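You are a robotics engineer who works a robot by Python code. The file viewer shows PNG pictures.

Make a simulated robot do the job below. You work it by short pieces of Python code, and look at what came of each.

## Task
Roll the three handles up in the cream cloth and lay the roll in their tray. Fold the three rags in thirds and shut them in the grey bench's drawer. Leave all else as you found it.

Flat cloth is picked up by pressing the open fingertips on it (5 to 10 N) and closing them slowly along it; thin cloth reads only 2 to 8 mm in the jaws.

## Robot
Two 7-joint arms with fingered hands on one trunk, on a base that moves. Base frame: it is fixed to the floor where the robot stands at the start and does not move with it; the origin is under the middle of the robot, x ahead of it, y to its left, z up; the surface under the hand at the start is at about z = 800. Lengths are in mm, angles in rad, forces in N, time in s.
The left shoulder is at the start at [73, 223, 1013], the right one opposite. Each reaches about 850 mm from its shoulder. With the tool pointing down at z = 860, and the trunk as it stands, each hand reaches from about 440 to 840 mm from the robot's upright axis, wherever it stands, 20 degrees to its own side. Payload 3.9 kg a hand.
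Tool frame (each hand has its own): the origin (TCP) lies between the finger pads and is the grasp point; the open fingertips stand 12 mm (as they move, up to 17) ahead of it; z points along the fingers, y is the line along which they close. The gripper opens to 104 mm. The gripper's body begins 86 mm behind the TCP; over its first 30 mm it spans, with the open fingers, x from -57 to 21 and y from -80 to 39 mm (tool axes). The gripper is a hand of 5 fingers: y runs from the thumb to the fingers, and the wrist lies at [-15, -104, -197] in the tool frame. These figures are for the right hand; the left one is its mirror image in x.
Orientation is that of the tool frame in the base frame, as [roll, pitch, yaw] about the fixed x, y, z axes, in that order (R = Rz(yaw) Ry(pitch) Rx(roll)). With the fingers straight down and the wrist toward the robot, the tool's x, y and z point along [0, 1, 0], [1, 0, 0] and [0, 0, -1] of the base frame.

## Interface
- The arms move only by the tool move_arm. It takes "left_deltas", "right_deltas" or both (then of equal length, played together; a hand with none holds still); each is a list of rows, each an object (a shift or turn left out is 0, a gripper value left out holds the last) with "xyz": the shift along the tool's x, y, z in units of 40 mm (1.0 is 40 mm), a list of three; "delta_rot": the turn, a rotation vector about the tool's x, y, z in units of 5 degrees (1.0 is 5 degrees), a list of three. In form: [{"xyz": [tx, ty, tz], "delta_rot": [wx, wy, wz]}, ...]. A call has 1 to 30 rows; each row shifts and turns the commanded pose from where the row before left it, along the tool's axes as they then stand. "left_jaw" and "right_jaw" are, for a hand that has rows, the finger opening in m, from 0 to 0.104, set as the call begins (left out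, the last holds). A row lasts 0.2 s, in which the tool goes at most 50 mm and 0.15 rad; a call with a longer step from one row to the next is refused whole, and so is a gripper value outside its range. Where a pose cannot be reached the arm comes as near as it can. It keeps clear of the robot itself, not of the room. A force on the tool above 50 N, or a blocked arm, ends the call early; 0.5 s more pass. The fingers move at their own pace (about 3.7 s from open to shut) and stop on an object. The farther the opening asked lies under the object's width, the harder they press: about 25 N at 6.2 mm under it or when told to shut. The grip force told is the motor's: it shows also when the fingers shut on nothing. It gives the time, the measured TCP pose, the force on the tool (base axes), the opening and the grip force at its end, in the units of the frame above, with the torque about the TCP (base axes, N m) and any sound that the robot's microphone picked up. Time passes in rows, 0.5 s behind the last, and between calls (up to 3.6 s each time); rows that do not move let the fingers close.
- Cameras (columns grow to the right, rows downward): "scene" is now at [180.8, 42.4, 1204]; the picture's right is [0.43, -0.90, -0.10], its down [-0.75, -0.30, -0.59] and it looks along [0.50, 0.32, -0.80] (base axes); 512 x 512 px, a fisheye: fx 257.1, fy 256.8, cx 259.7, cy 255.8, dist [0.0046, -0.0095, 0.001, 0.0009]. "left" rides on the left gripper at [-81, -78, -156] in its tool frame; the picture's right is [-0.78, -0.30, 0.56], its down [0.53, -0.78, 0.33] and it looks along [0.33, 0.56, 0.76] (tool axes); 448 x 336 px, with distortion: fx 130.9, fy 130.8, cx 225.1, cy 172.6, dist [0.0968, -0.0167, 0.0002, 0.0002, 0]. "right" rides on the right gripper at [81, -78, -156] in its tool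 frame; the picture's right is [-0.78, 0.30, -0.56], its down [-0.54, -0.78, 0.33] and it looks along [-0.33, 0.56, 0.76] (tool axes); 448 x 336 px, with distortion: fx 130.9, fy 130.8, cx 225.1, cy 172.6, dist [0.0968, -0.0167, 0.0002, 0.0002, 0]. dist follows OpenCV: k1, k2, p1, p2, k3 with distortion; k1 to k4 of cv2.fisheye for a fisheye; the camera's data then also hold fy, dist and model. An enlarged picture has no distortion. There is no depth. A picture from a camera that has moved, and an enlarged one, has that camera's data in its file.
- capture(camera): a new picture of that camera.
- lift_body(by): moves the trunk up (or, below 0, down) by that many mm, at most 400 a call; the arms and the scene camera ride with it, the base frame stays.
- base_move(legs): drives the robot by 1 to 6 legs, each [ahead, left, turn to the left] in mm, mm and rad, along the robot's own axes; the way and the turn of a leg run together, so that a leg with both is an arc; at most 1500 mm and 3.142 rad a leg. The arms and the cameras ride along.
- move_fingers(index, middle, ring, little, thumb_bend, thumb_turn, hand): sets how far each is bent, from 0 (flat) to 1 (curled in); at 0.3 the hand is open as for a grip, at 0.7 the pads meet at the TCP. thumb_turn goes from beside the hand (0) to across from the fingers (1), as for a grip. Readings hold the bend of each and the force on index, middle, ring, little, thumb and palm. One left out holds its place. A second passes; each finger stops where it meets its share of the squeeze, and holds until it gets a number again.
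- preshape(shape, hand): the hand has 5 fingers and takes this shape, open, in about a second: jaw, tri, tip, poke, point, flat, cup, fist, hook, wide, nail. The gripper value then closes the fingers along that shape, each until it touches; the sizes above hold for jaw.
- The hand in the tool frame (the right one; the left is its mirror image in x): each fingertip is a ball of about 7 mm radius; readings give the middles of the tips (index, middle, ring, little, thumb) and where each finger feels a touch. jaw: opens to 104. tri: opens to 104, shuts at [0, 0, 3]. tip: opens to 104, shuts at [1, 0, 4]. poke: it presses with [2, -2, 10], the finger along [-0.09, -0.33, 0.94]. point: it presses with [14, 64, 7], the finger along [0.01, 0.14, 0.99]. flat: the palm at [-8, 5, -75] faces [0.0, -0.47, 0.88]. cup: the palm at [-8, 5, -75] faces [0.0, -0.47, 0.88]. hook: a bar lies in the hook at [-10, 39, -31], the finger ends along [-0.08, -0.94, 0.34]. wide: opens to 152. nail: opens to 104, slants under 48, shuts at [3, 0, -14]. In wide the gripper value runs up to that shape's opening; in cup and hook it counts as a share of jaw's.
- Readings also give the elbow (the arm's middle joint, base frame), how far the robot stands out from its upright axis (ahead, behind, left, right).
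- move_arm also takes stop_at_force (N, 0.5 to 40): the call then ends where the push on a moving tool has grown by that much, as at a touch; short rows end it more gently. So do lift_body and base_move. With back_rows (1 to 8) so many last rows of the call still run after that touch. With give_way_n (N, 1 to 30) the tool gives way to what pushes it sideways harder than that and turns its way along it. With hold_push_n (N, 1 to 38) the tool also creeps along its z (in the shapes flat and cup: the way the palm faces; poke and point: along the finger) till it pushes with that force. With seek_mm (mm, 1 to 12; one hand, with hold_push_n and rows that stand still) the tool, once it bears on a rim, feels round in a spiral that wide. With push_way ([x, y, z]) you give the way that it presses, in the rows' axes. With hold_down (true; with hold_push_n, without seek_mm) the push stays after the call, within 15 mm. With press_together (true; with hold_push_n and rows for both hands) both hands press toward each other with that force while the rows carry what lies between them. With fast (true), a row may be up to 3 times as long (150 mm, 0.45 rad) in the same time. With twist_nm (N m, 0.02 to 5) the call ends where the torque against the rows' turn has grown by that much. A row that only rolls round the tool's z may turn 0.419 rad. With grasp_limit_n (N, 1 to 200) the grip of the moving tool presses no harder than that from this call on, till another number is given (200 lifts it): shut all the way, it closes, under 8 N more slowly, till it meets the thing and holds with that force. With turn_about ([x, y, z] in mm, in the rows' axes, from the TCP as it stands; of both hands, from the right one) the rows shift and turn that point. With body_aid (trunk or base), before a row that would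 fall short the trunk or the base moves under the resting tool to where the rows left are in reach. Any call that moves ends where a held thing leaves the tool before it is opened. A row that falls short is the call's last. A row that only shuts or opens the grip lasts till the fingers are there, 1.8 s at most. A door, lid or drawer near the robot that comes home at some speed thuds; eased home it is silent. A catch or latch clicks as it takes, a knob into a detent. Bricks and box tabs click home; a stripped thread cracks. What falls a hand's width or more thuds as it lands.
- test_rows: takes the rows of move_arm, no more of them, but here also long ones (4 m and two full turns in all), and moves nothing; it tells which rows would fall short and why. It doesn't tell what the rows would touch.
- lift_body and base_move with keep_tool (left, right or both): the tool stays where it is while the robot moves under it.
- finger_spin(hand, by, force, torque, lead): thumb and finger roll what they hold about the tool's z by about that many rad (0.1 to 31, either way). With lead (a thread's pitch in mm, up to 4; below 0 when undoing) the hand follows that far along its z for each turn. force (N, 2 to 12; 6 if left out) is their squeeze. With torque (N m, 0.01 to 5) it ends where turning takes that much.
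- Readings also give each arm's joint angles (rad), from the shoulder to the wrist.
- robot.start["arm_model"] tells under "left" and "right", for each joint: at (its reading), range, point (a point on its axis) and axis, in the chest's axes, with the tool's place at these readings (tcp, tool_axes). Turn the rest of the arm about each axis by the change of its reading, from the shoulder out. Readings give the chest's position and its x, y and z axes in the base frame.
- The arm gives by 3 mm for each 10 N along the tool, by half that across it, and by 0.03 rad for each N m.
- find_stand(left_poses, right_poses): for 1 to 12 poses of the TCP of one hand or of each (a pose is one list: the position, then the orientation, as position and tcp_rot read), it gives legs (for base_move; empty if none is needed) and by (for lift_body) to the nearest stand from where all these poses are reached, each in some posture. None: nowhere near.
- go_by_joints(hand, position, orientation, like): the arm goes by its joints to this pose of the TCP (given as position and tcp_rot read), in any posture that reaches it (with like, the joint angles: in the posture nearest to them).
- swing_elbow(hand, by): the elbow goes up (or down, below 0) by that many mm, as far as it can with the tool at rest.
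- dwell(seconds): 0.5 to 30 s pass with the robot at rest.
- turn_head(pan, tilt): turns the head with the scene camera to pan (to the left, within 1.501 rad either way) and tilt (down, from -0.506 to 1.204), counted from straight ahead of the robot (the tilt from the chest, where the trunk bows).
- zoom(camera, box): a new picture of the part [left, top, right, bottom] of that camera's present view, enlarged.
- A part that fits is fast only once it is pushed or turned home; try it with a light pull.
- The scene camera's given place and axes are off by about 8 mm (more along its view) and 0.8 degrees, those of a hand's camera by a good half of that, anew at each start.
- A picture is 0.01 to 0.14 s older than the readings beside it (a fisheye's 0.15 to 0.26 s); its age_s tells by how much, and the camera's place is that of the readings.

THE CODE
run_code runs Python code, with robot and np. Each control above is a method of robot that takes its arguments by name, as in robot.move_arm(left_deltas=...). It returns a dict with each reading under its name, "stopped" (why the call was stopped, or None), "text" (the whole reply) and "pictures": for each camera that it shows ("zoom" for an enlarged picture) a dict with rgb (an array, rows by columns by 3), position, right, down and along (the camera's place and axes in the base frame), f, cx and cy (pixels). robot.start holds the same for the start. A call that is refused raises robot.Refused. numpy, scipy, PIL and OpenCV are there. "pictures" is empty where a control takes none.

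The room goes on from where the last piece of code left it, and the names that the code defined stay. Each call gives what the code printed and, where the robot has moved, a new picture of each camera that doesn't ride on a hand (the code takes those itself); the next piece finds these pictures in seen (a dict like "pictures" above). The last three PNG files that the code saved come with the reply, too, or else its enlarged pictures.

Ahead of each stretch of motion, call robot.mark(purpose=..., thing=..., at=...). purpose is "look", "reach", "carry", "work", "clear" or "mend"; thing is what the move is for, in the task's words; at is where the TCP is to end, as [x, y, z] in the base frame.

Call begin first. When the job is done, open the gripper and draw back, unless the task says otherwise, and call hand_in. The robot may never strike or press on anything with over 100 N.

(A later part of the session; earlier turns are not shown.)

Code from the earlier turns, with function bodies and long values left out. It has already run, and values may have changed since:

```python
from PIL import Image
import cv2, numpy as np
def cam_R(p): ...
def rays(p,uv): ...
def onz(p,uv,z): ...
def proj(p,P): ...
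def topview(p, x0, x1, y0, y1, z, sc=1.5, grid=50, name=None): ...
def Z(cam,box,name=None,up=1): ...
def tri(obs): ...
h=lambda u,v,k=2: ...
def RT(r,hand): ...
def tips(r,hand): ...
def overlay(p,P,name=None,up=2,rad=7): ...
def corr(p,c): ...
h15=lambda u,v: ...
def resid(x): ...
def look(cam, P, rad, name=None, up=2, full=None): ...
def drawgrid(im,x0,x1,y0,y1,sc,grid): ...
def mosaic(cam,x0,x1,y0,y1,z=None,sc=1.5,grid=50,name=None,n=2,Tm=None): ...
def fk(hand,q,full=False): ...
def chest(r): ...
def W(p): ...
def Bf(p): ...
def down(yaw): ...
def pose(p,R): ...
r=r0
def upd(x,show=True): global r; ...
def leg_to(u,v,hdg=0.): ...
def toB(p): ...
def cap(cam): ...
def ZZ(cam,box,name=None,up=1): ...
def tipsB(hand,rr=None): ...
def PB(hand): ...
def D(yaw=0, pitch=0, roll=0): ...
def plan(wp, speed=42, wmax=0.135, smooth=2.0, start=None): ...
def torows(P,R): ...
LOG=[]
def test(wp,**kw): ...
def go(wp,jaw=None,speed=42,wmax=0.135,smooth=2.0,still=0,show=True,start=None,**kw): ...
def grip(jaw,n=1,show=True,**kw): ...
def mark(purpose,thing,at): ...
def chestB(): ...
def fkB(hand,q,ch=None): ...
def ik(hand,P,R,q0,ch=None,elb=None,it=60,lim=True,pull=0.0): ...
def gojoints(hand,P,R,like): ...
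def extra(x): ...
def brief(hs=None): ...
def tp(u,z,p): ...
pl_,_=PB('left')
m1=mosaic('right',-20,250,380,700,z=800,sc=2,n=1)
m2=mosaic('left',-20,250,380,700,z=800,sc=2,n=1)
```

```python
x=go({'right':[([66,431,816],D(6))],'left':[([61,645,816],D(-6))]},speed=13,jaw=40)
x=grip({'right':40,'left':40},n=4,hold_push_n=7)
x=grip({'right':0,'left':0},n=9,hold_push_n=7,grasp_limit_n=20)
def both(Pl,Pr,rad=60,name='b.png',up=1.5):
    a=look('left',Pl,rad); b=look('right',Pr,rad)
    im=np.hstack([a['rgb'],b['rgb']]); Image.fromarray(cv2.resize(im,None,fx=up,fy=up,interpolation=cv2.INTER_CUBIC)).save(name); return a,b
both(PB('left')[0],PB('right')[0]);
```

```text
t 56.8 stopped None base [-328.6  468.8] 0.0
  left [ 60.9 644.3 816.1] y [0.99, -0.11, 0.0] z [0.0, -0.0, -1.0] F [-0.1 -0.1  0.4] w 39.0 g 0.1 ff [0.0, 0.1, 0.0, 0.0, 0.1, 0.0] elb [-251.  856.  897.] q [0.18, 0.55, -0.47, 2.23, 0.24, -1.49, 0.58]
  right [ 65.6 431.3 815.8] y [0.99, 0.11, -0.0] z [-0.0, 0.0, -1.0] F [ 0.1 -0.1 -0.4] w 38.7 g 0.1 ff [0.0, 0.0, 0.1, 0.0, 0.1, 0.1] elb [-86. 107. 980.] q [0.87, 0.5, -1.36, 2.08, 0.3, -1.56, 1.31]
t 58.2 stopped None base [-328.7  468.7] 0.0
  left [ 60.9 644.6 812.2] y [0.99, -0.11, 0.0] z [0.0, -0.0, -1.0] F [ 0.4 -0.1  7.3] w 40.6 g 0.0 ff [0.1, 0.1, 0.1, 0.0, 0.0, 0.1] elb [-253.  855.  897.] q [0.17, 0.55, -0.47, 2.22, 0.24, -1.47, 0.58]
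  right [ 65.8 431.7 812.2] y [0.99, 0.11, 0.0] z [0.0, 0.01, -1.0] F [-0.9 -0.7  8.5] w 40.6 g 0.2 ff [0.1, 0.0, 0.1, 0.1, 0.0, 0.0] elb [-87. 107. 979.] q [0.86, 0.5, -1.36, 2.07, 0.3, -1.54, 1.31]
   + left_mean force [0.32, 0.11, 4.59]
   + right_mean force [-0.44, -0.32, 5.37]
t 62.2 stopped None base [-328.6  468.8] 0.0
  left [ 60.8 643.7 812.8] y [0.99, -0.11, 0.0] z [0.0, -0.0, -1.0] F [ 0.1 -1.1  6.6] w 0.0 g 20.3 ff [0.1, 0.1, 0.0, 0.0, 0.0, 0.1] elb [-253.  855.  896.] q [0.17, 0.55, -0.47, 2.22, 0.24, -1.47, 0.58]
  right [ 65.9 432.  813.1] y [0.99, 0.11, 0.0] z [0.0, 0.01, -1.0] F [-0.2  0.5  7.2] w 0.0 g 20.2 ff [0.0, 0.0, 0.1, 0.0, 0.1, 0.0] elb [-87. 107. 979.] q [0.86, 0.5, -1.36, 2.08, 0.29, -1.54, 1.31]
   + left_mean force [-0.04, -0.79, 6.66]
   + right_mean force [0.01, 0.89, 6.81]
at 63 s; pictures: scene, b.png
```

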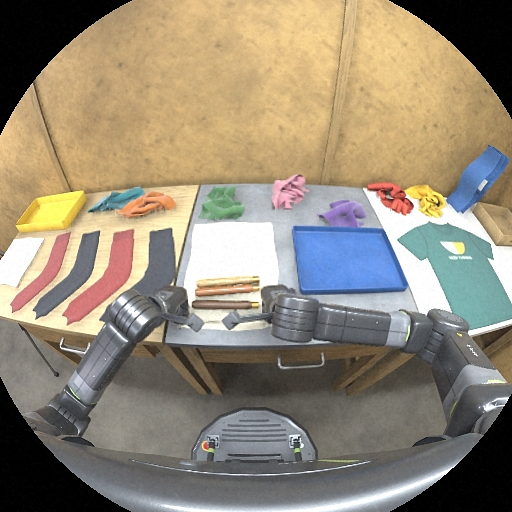

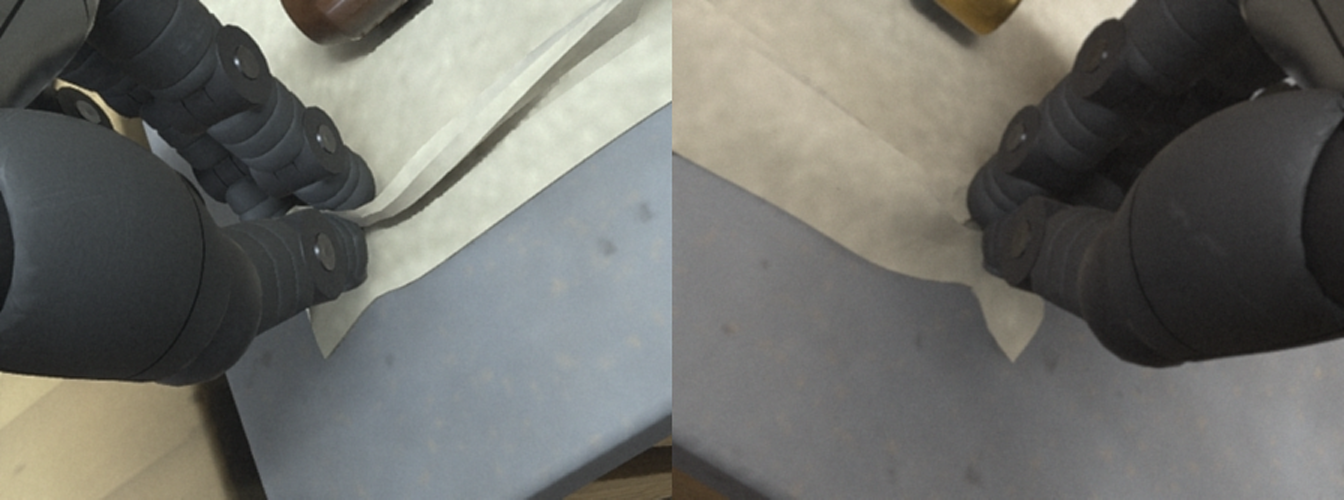

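```python
m=mosaic('scene',-20,480,340,720,z=800,sc=1.6,name='a.png',n=2)
mark('work','near edge of the cream cloth, fold it over the handles',[200,431,835])
x=go({'right':[([70,431,835],None),([88,431,858],None)],'left':[([66,645,835],None),([84,645,858],None)]},speed=12)
both(PB('left')[0]+[0,-30,-20],PB('right')[0]+[0,30,-20],90);
z=look('scene',[110,540,820],160,'c.png')
```

```text
t 68.8 stopped None base [-328.6  468.8] 0.0
  left [ 84.7 646.2 854.1] y [0.99, -0.11, 0.0] z [0.0, -0.0, -1.0] F [ 0.1 -0.1  0.3] w 0.0 g 19.6 ff [0.1, 0.1, 0.0, 0.0, 0.1, 0.0] elb [-214.  849.  903.] q [0.31, 0.52, -0.44, 2.22, 0.32, -1.6, 0.55]
  right [ 88.6 430.4 853.8] y [0.99, 0.11, -0.0] z [-0.0, 0.0, -1.0] F [ 0.2 -0.  -0.5] w 0.0 g 3.2 ff [0.1, 0.0, 0.0, 0.0, 0.1, 0.1] elb [-71. 111. 996.] q [0.94, 0.49, -1.28, 2.08, 0.4, -1.6, 1.25]
at 70 s; pictures: scene, a.png, b.png, c.png
```

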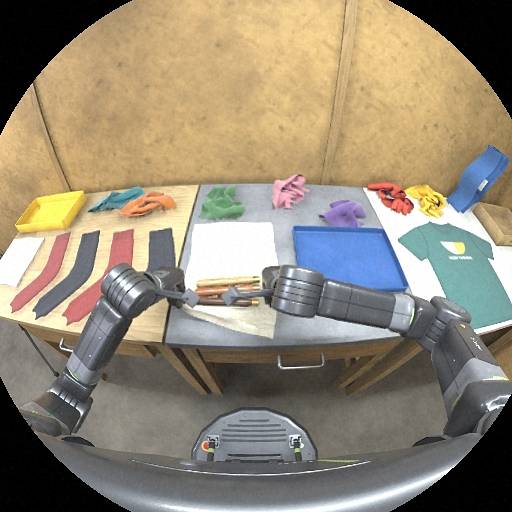

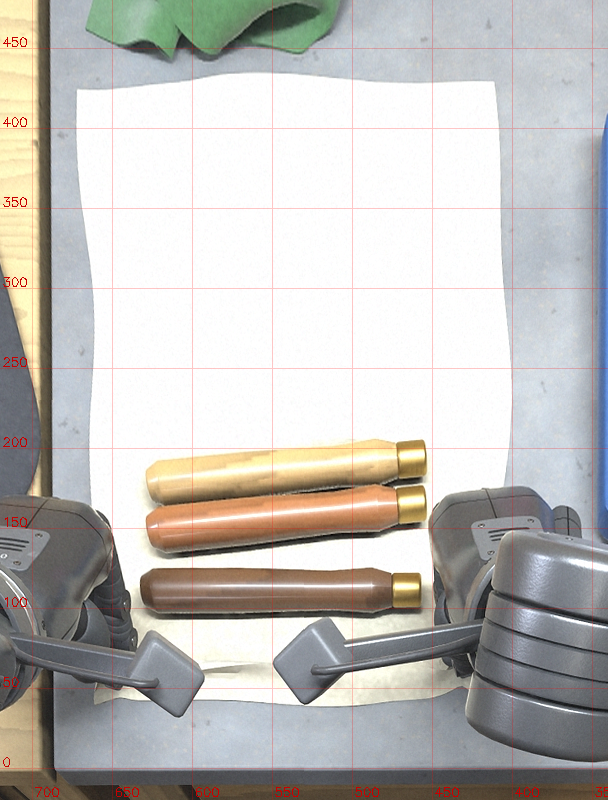

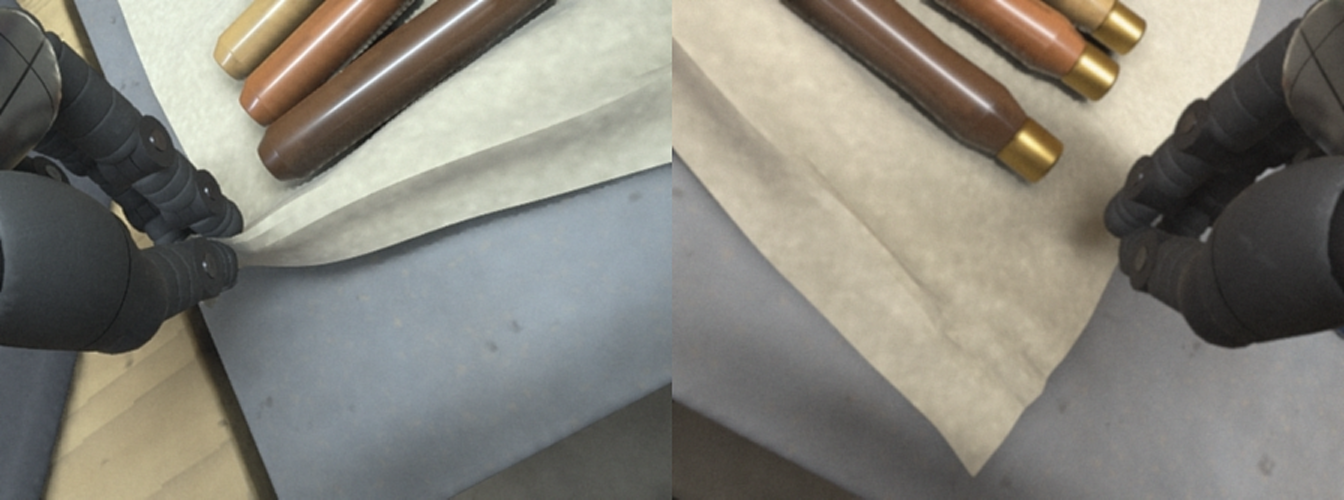

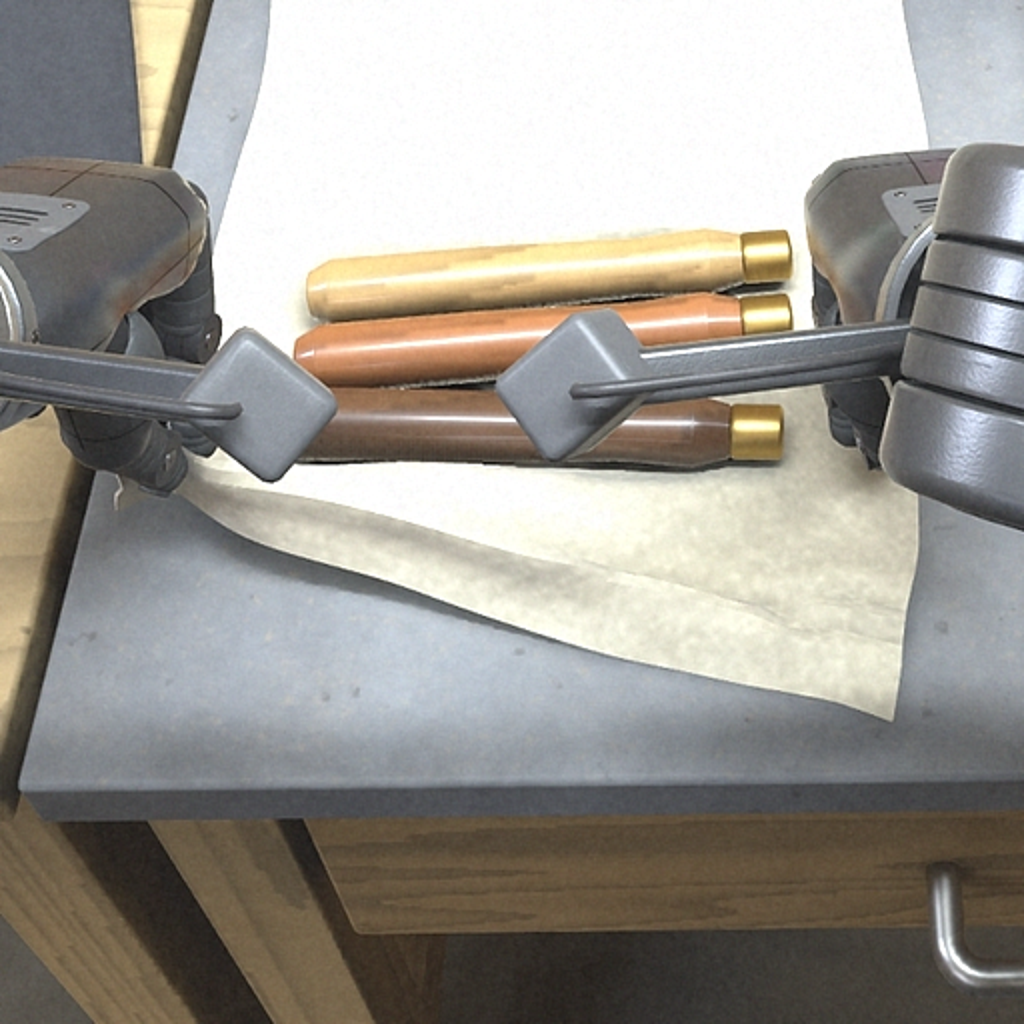

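```python
print(r['right_fingertips'],r['left_fingertips'],r['right_bend'],r['left_bend'])
print(LOG[-2]['right_fingertips'],LOG[-2]['right_bend'])
m1=mosaic('right',-20,250,380,700,z=801,sc=3,n=1,name='a.png')
both(PB('left')[0],PB('right')[0],30);
```

```text
[[5.7, 3.1, 4.1], [-10.7, 3.1, 3.3], [-28.0, 3.7, 0.9], [-42.1, 5.7, -13.5], [-1.6, -4.2, 2.0]] [[-5.9, 2.2, 4.2], [9.3, 1.8, 3.8], [27.4, -1.1, 1.1], [42.4, 2.1, -12.0], [0.9, -8.9, 3.6]] [0.7, 0.71, 0.71, 0.71, 0.7, 1.0] [0.7, 0.71, 0.72, 0.72, 0.7, 1.0]
[[6.3, -0.9, 2.4], [-10.7, 3.3, 4.6], [-28.0, -0.3, 1.1], [-43.0, 1.4, -13.1], [-1.3, -5.4, 3.3]] [0.71, 0.71, 0.72, 0.72, 0.7, 1.0]
at 74 s; pictures: a.png, b.png
```

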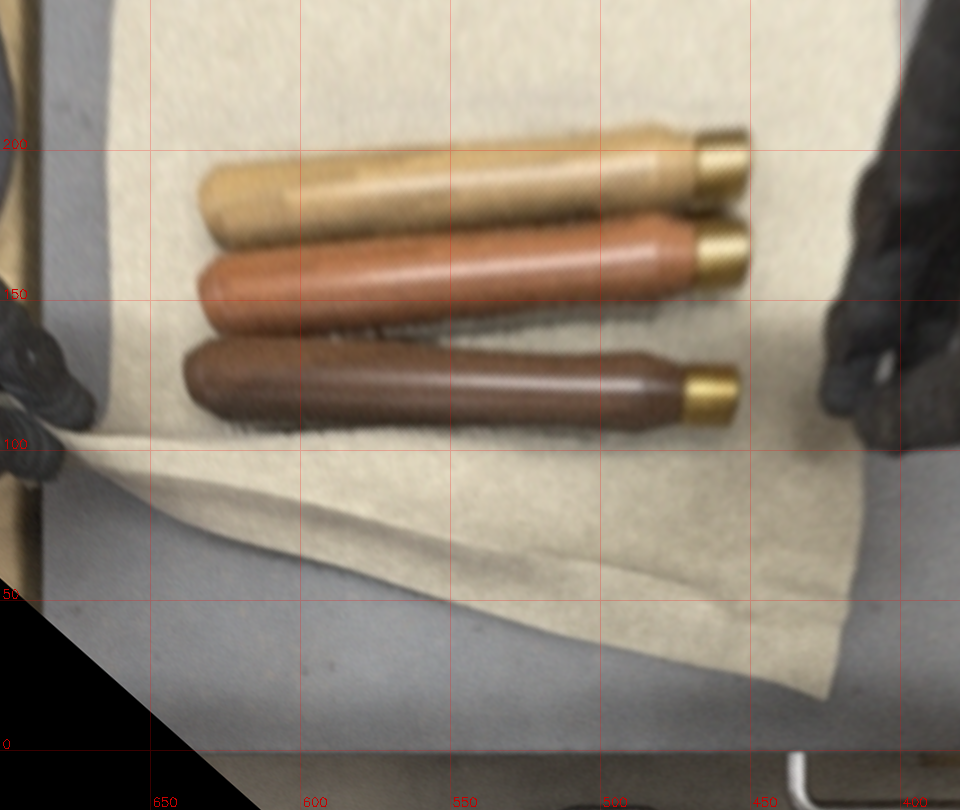

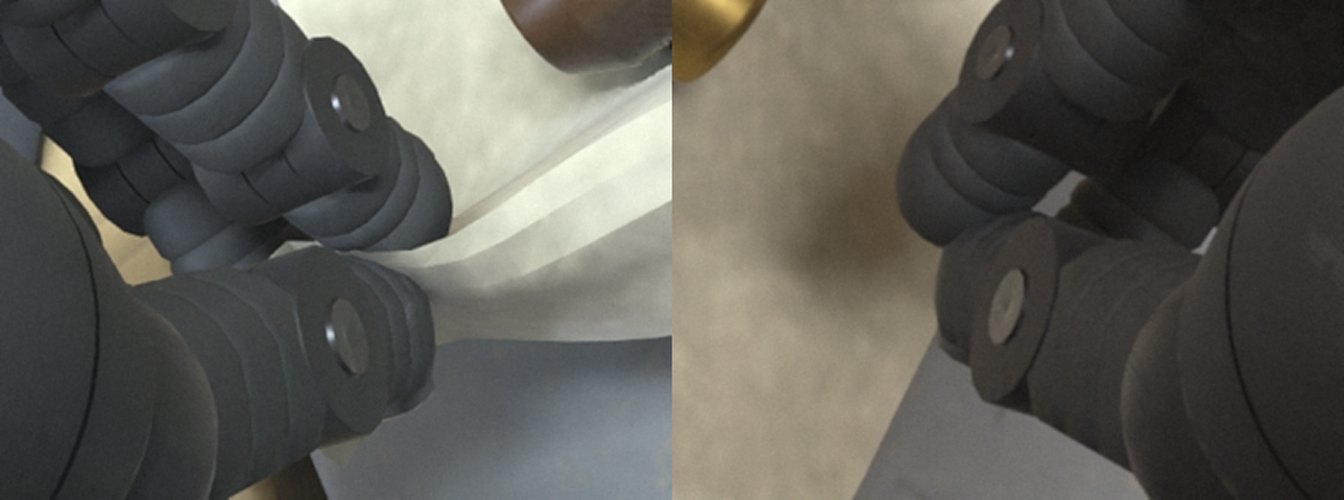

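```python
mark('mend','right near corner of the cream cloth',[62,439,812])
x=go({'right':[([64,438,835],D(0)),([62,439,816],None)]},speed=[7,5],jaw=54,still=1)
x=grip({'right':54},n=4,hold_push_n=6)
x=grip({'right':0},n=10,hold_push_n=6,grasp_limit_n=25)
print(r['right_fingertips'])
both(PB('left')[0],PB('right')[0],45);
```

```text
t 76.8 stopped None base [-328.6  468.8] 0.0
  left [ 84.5 646.3 853.9] y [0.99, -0.11, 0.0] z [0.0, -0.0, -1.0] F [ 0.2 -0.   0.3] w 0.0 g 20.3 ff [0.0, 0.0, 0.1, 0.0, 0.0, 0.1] elb [-214.  849.  904.] q [0.31, 0.52, -0.44, 2.22, 0.32, -1.6, 0.56]
  right [ 61.7 439.  815.6] y [1.0, -0.0, -0.0] z [-0.0, 0.01, -1.0] F [-0.1 -0.2 -0.2] w 53.1 g 0.0 ff [0.1, 0.0, 0.0, 0.1, 0.1, 0.1] elb [-84. 126. 971.] q [0.85, 0.44, -1.35, 2.07, 0.26, -1.66, 1.4]
t 77.8 stopped None base [-328.6  468.8] 0.0
  left [ 84.1 646.2 854. ] y [0.99, -0.11, 0.0] z [0.0, -0.0, -1.0] F [ 0.3 -0.   0. ] w 0.0 g 19.6 ff [0.1, 0.0, 0.0, 0.0, 0.1, 0.0] elb [-214.  849.  904.] q [0.31, 0.52, -0.44, 2.22, 0.32, -1.6, 0.56]
  right [ 62.3 439.2 812.1] y [1.0, -0.0, 0.0] z [0.0, 0.0, -1.0] F [ 0.3 -0.4  6.7] w 53.8 g 0.1 ff [0.0, 0.0, 0.0, 0.1, 0.1, 0.0] elb [-86. 125. 969.] q [0.84, 0.44, -1.36, 2.06, 0.25, -1.65, 1.4]
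   + left_mean force [0.19, 0.01, 0.14]
   + right_mean force [0.38, -0.29, 2.59]
t 82.8 stopped None base [-328.6  468.8] 0.0
  left [ 84.2 645.6 854.2] y [0.99, -0.11, 0.0] z [0.0, -0.0, -1.0] F [0.3 0.2 0.2] w 0.0 g 19.9 ff [0.1, 0.0, 0.1, 0.0, 0.0, 0.0] elb [-214.  849.  904.] q [0.31, 0.52, -0.44, 2.22, 0.32, -1.6, 0.56]
  right [ 61.9 439.8 813. ] y [1.0, 0.0, 0.0] z [0.0, 0.01, -1.0] F [-1.1 -0.4  7.4] w 0.0 g 24.6 ff [0.1, 0.0, 0.1, 0.1, 0.1, 0.0] elb [-86. 126. 969.] q [0.84, 0.44, -1.35, 2.06, 0.25, -1.65, 1.39]
   + left_mean force [0.27, 0.01, 0.2]
   + right_mean force [-0.48, -0.33, 5.86]
[[6.8, 1.4, 4.0], [-10.1, 4.0, 3.9], [-27.3, -0.6, 1.1], [-42.7, 1.5, -11.6], [-0.6, -9.1, 4.1]]
at 83 s; pictures: scene, b.png
```

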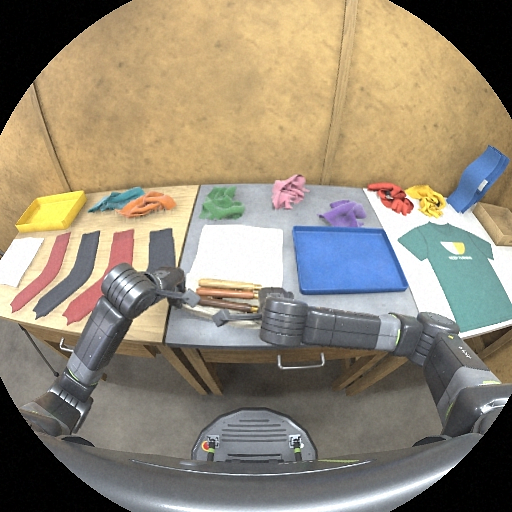

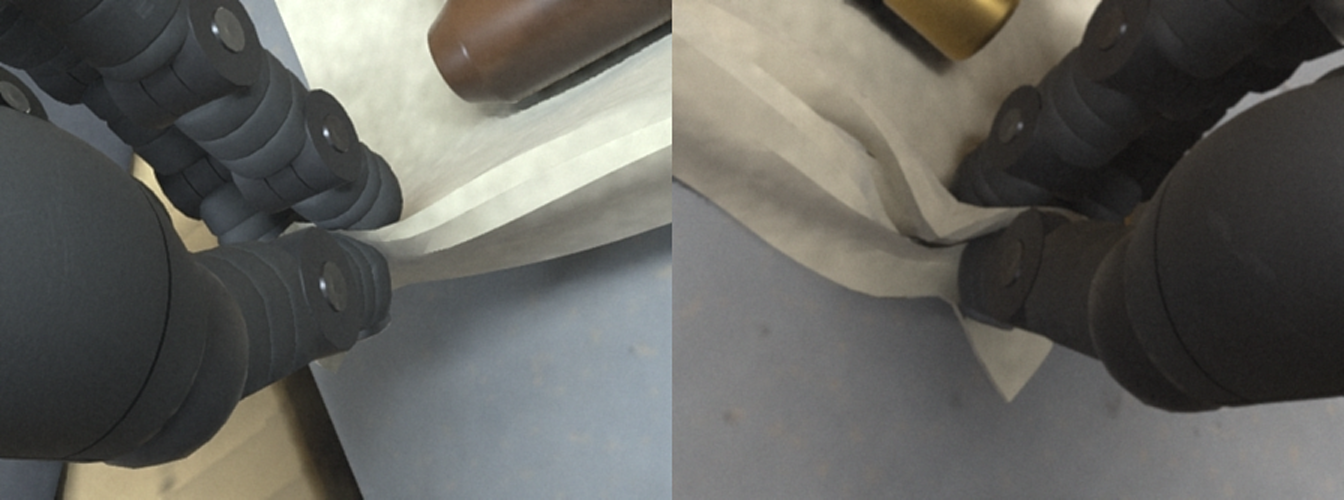

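```python
m=mosaic('scene',-20,480,340,720,z=801,sc=1.8,name='a.png',n=2)
m1=mosaic('left',-20,260,370,700,z=814,sc=2.5,n=1,name='b.png')
```

```text
at 88 s; pictures: a.png, b.png
```

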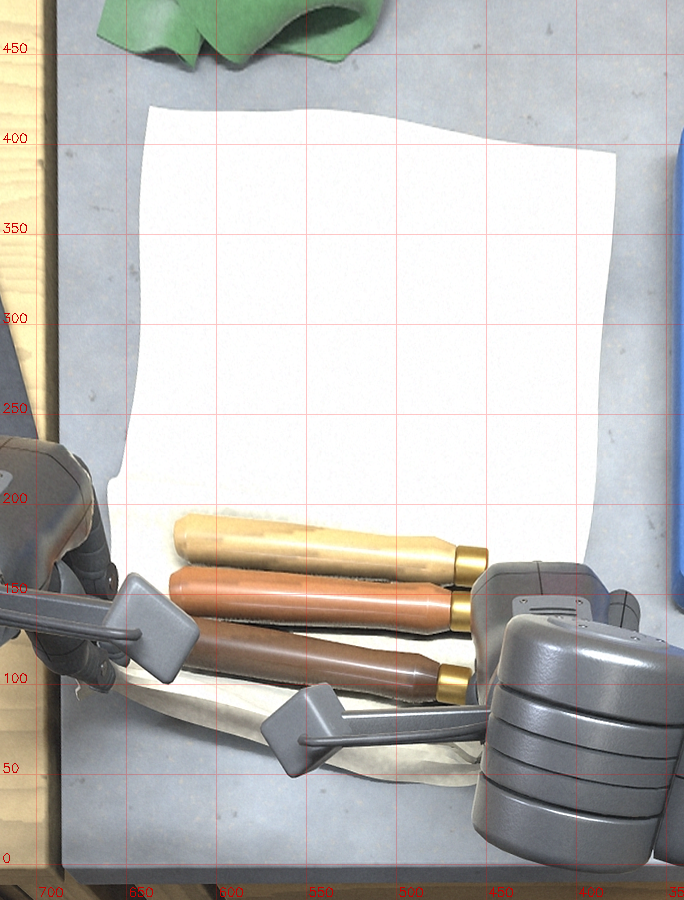

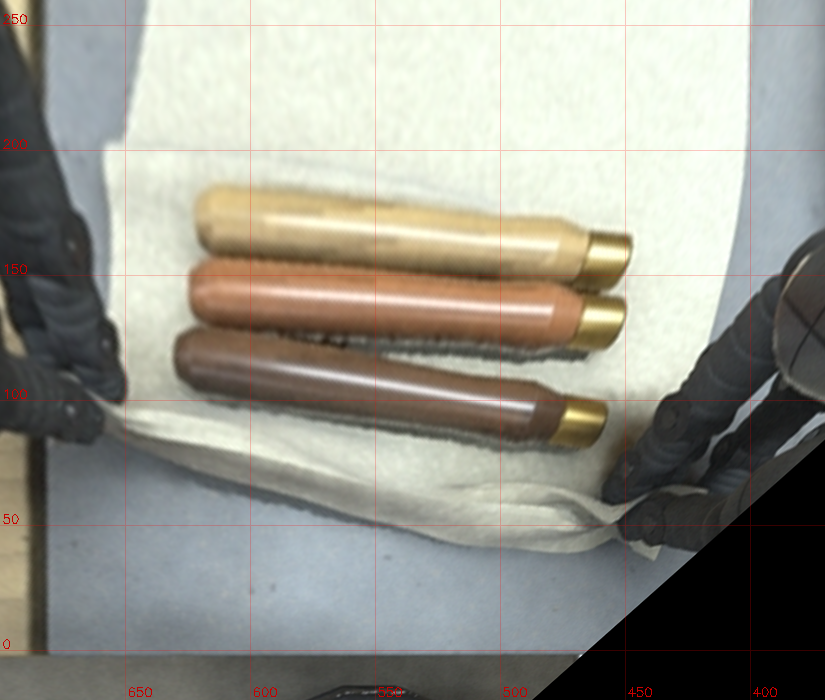

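```python
mark('work','near edge of the cream cloth, fold it over the handles',[150,429,848])
x=go({'right':[([72,437,838],D(-2)),([105,433,852],D(-5)),([150,429,849],None)],'left':[([96,646,856],D(-5)),([128,644,854],None),([176,641,849],None)]},speed=12)
m=mosaic('scene',-20,480,340,720,z=815,sc=1.8,name='a.png',n=2)
both([130,590,820],[110,480,820],130);
```

```text
t 90.6 stopped None base [-328.6  468.8] 0.0
  left [177.2 641.7 848.5] y [1.0, -0.08, 0.0] z [0.0, -0.0, -1.0] F [-0.3 -0.3  0.4] w 0.0 g 20.4 ff [0.0, 0.0, 0.0, 0.1, 0.0, 0.0] elb [-154.  817.  915.] q [0.51, 0.41, -0.48, 1.88, 0.32, -1.5, 0.48]
  right [150.5 428.3 846.1] y [1.0, -0.09, 0.0] z [-0.0, -0.01, -1.0] F [-0.5  0.5 -0.2] w 0.0 g 24.6 ff [0.0, 0.1, 0.0, 0.1, 0.0, 0.0] elb [-56. 141. 996.] q [0.96, 0.39, -1.23, 1.83, 0.37, -1.62, 1.3]
at 92 s; pictures: scene, a.png, b.png
```

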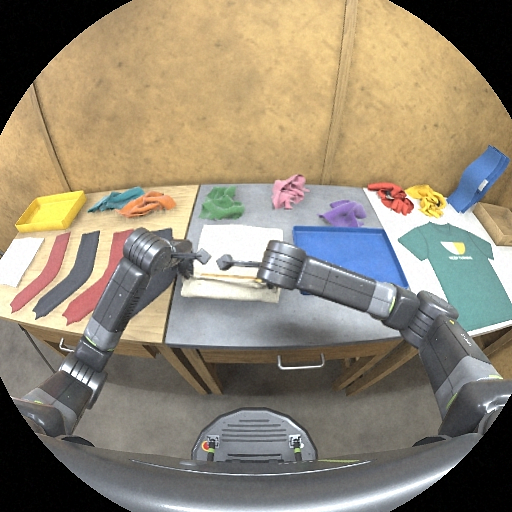

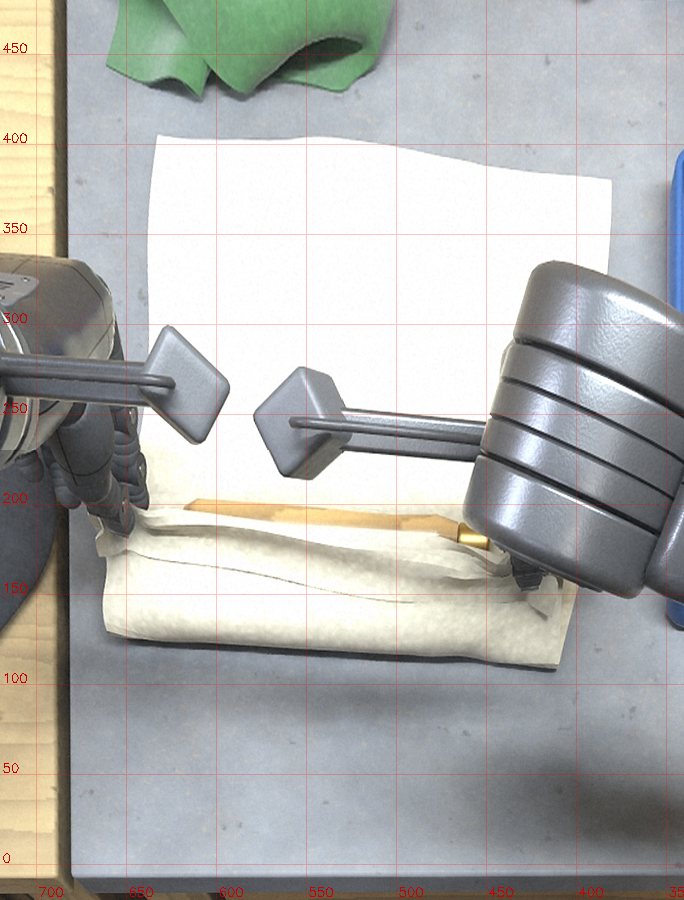

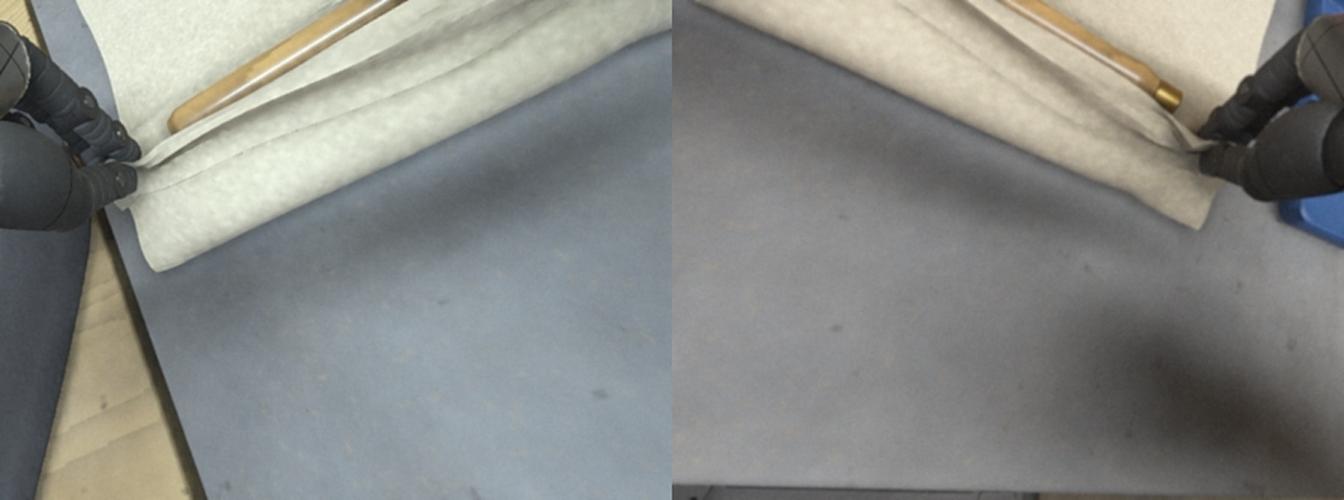

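```python
mark('work','near edge of the cream cloth, tuck it in front of the handles',[228,423,820])
x=go({'right':[([215,424,845],None),([234,423,838],None),([229,423,820],None)],'left':[([235,637,846],None),([253,635,838],None),([248,635,820],None)]},speed=[13,9,7])
m=mosaic('scene',50,480,340,720,z=815,sc=1.8,name='a.png',n=2)
both([210,590,820],[200,480,820],110);
```

```text
t 94.5 stopped None base [-328.6  468.8] 0.0
  left [247.9 634.3 820.8] y [1.0, -0.08, 0.0] z [0.0, -0.0, -1.0] F [ 0.2 -1.   1.9] w 0.0 g 19.7 ff [0.0, 0.1, 0.1, 0.0, 0.1, 0.0] elb [-115.  787.  928.] q [0.64, 0.32, -0.51, 1.54, 0.31, -1.33, 0.41]
  right [229.4 423.4 819.5] y [1.0, -0.09, 0.0] z [0.0, -0.0, -1.0] F [-0.2  1.3  0. ] w 0.0 g 25.1 ff [0.1, 0.0, 0.1, 0.0, 0.0, 0.0] elb [ -42.  165. 1004.] q [1.01, 0.31, -1.22, 1.49, 0.4, -1.39, 1.17]
at 96 s; pictures: scene, a.png, b.png
```

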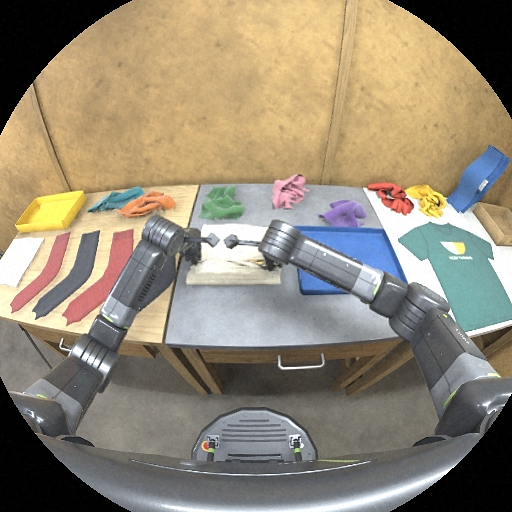

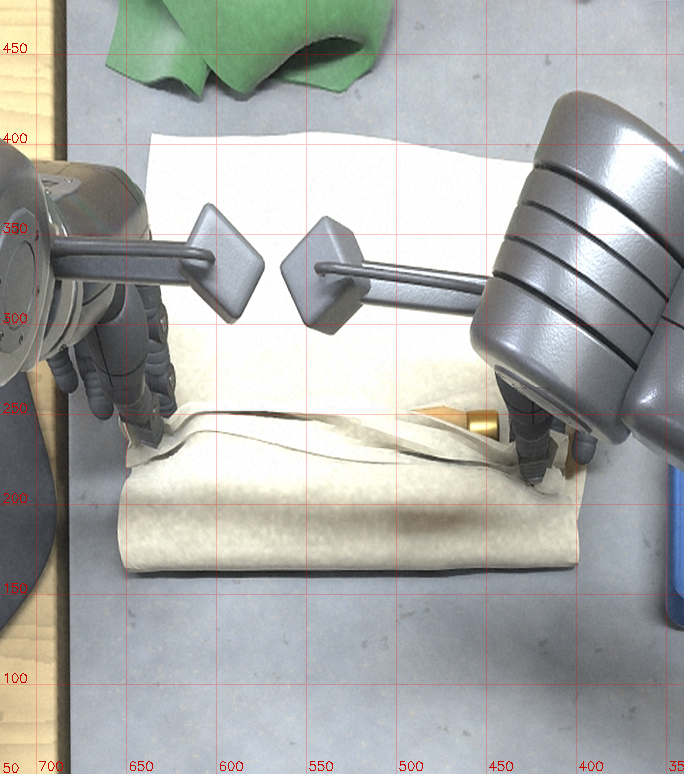

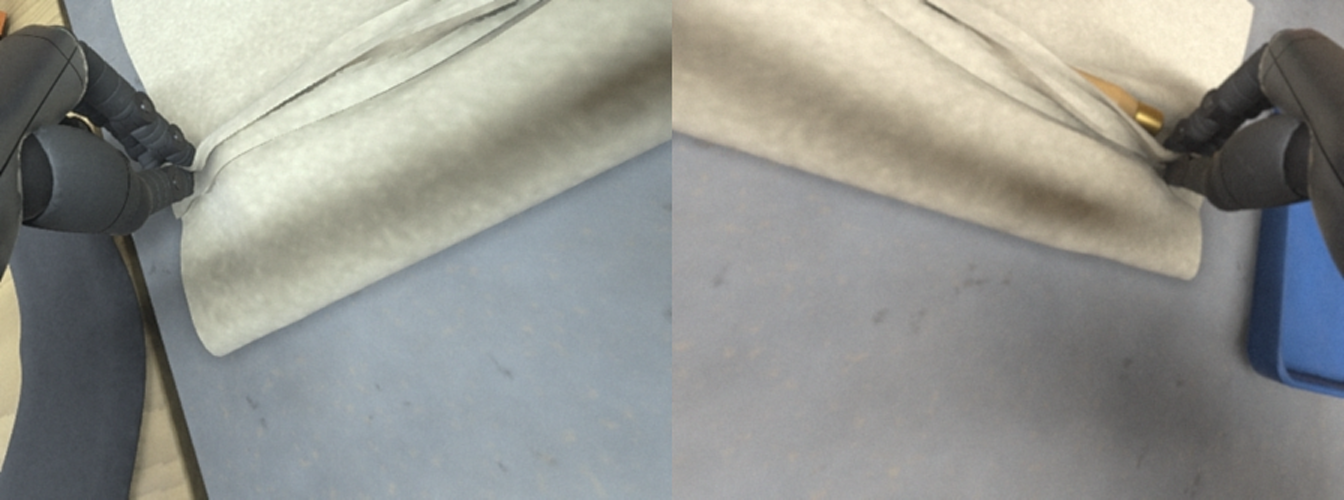

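```python
mark('work','near edge of the cream cloth, tuck it in front of the handles',[279,419,816])
x=go({'right':[([245,422,838],D(-2)),([291,419,836],None),([288,419,820],None),([279,419,815],None)],'left':[([262,634,840],D(-2)),([300,633,836],None),([297,633,820],None),([286,633,815],None)]},speed=[12,12,7,5],smooth=1.5)
m=mosaic('scene',100,480,340,720,z=815,sc=1.8,name='a.png',n=2)
both([260,590,820],[250,470,820],110);
```

```text
t 98.7 stopped None base [-328.6  468.8] 0.0
  left [286.3 632.8 815. ] y [1.0, -0.04, 0.0] z [0.0, -0.0, -1.0] F [ 0.6 -0.6  2.2] w 0.0 g 19.7 ff [0.0, 0.1, 0.0, 0.0, 0.0, 0.0] elb [-91. 767. 942.] q [0.73, 0.26, -0.51, 1.35, 0.28, -1.26, 0.4]
  right [279.4 418.5 816.1] y [1.0, -0.04, -0.0] z [-0.0, 0.0, -1.0] F [0.6 1.  2.3] w 0.0 g 24.9 ff [0.0, 0.1, 0.1, 0.0, 0.0, 0.1] elb [ -29.  180. 1018.] q [1.07, 0.26, -1.2, 1.26, 0.48, -1.23, 1.02]
at 100 s; pictures: scene, a.png, b.png
```

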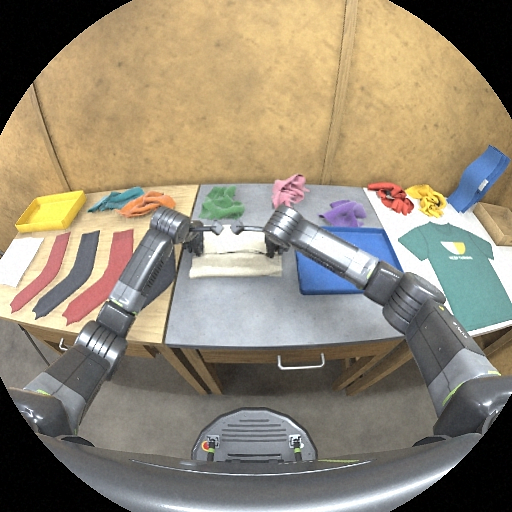

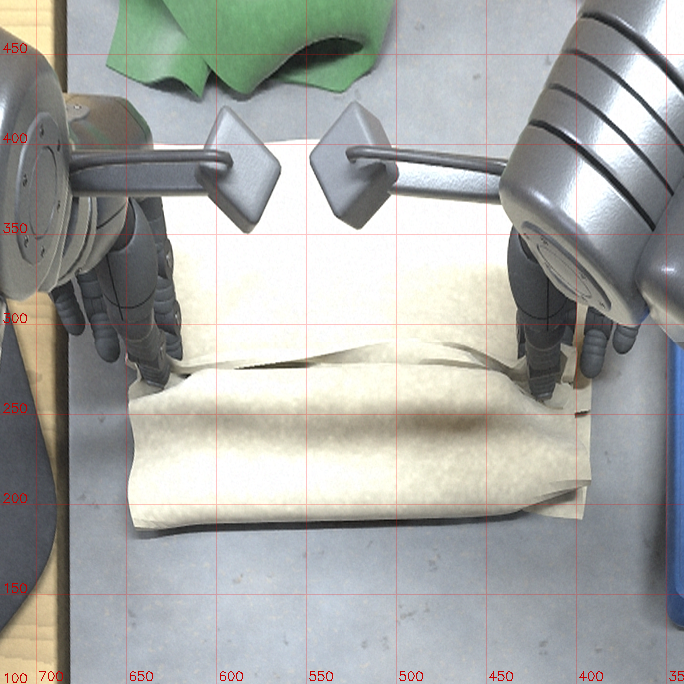

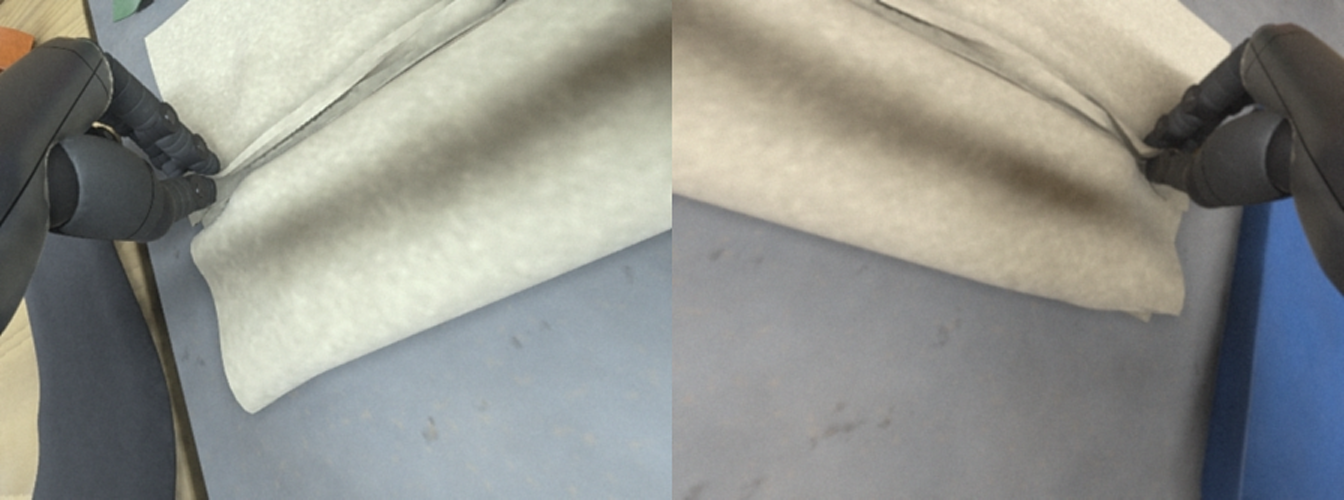

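```python
mark('clear','cream cloth',[250,400,900])
x=grip({'right':16,'left':16},show=False)
x=go({'right':[([284,415,860],None),([230,330,915],D(10,10))],'left':[([290,637,860],None),([170,600,910],D(-3,20))]},speed=[16,30],jaw={'right':60,'left':40})
mark('reach','the roll',[130,520,840])
x=upd(robot.preshape(shape='flat',hand='left'))
print(r['left_fingertips'],r['left_bend'])
m=mosaic('scene',100,480,340,720,z=812,sc=1.8,name='a.png',n=2)
z=look('right',[240,520,815],170,'b.png')
z=look('left',PB('left')[0]+[40,0,30],130,'c.png')
```

```text
t 104.7 stopped None base [-328.6  468.8] 0.0
  left [169.9 598.9 910.3] y [0.94, -0.04, 0.34] z [0.34, -0.01, -0.94] F [0.1 0.1 0.7] w 40.6 g 0.1 ff [0.0, 0.0, 0.0, 0.0, 0.1, 0.0] elb [-175.  804.  899.] q [0.43, 0.37, -0.55, 2.13, -0.01, -1.41, 0.62]
  right [230.1 329.7 915.5] y [0.97, 0.17, 0.17] z [0.17, 0.03, -0.98] F [-0.1  0.3 -0.2] w 61.1 g 0.1 ff [0.1, 0.1, 0.0, 0.0, 0.1, 0.1] elb [ -81.   51. 1047.] q [1.05, 0.7, -1.11, 1.83, 0.57, -1.19, 0.89]
t 105.6 stopped None base [-328.6  468.8] 0.0
  left [170.  598.8 910.4] y [0.94, -0.04, 0.34] z [0.34, -0.01, -0.94] F [0.3 0.2 0.8] w 96.0 g 0.2 ff [0.0, 0.1, 0.0, 0.0, 0.0, 0.0] elb [-175.  804.  899.] q [0.43, 0.37, -0.55, 2.13, -0.01, -1.41, 0.62]
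  right [230.1 329.9 915.6] y [0.97, 0.17, 0.17] z [0.17, 0.03, -0.98] F [-0.1  0.2 -0.3] w 61.1 g 0.0 ff [0.0, 0.0, 0.0, 0.0, 0.1, 0.0] elb [ -81.   51. 1047.] q [1.05, 0.7, -1.11, 1.83, 0.57, -1.19, 0.89]
[[-11.9, 93.3, -20.7], [11.3, 104.2, -17.1], [32.2, 89.4, -16.4], [53.4, 70.5, -30.8], [-44.5, 53.6, -45.8]] [0.03, 0.01, 0.07, 0.09, 0.34, 0.17]
at 106 s; pictures: scene, a.png, b.png, c.png
```

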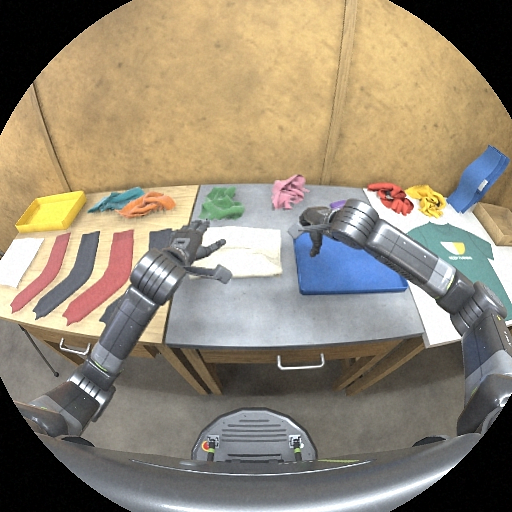

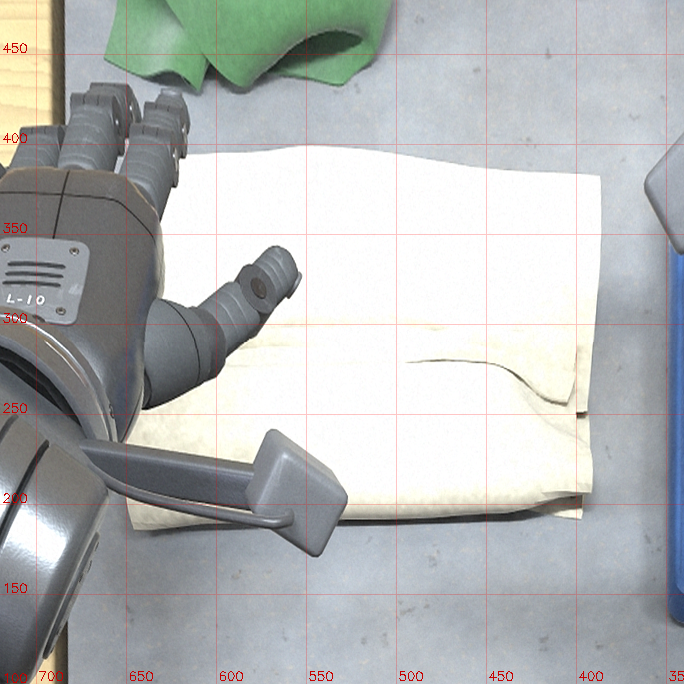

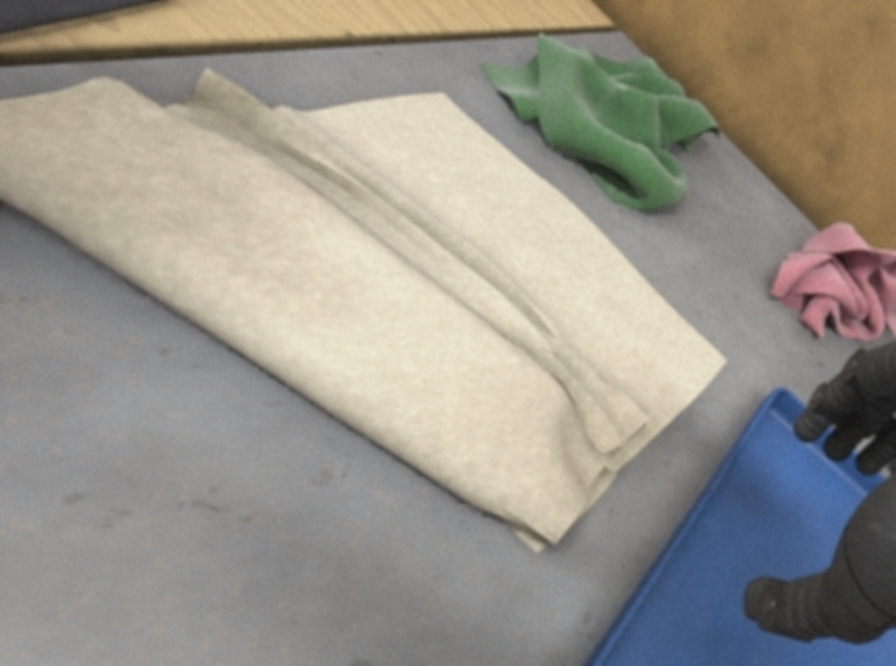

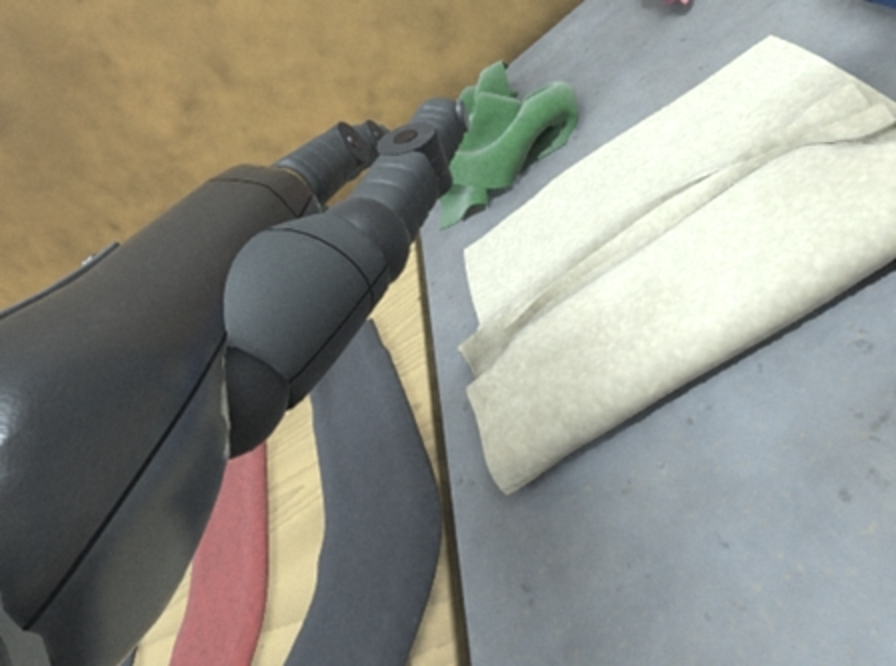

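```python
SHOW=['left']
Rf=D(-2,30)
mt=np.array([11.3,104.2,-17.1])
tgt=np.array([222,535,850])-Rf@mt
print(tgt); q,ep,er,J=ik('left',tgt,Rf,r['left_joint angles'],elb=900); print(np.round(q,2).tolist(),J[3],J[5])
test({'left':[(tgt,Rf),(tgt+[0,0,-15],None),(tgt+[220,-8,-20],None)]})
x=go({'left':[(tgt+[0,0,15],Rf),(tgt,None)]},speed=[25,10])
print(r['left_fingertips']); print(tipsB('left'))
z=look('right',[170,540,840],150,'b.png')
```

```text
[140.  526.6 783.1]
[0.42, 0.45, -1.11, 1.87, -0.56, -1.16, 1.31] [-188.1  817.1  900. ] [-48.5 548.2 901.7]
12 rows: every row is in reach
left fingertips at the last pose, as now bent (base frame): [[864.0, 615.0, 829.0], [874.0, 639.0, 831.0], [860.0, 659.0, 823.0], [834.0, 677.0, 826.0], [821.0, 578.0, 831.0]]
t 108.6 stopped None base [-328.6  468.8] 0.0
  left [139.5 527.  782.8] y [0.86, -0.04, 0.5] z [0.5, -0.02, -0.87] F [0.  0.  0.6] w 96.0 g 0.0 ff [0.1, 0.1, 0.0, 0.0, 0.1, 0.1] elb [-264.  761.  859.] q [0.13, 0.25, -0.74, 1.88, -0.63, -0.95, 0.96]
[[-11.8, 96.7, -23.9], [10.9, 105.8, -18.8], [32.7, 99.1, -24.2], [55.8, 75.8, -35.7], [-40.5, 57.4, -47.4]]
[[210.6 512.1 852. ]
 [222.  534.4 852.2]
 [214.4 556.5 853.5]
 [189.5 580.7 851.8]
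 [163.7 485.4 852.6]]
at 109 s; pictures: scene, b.png
```

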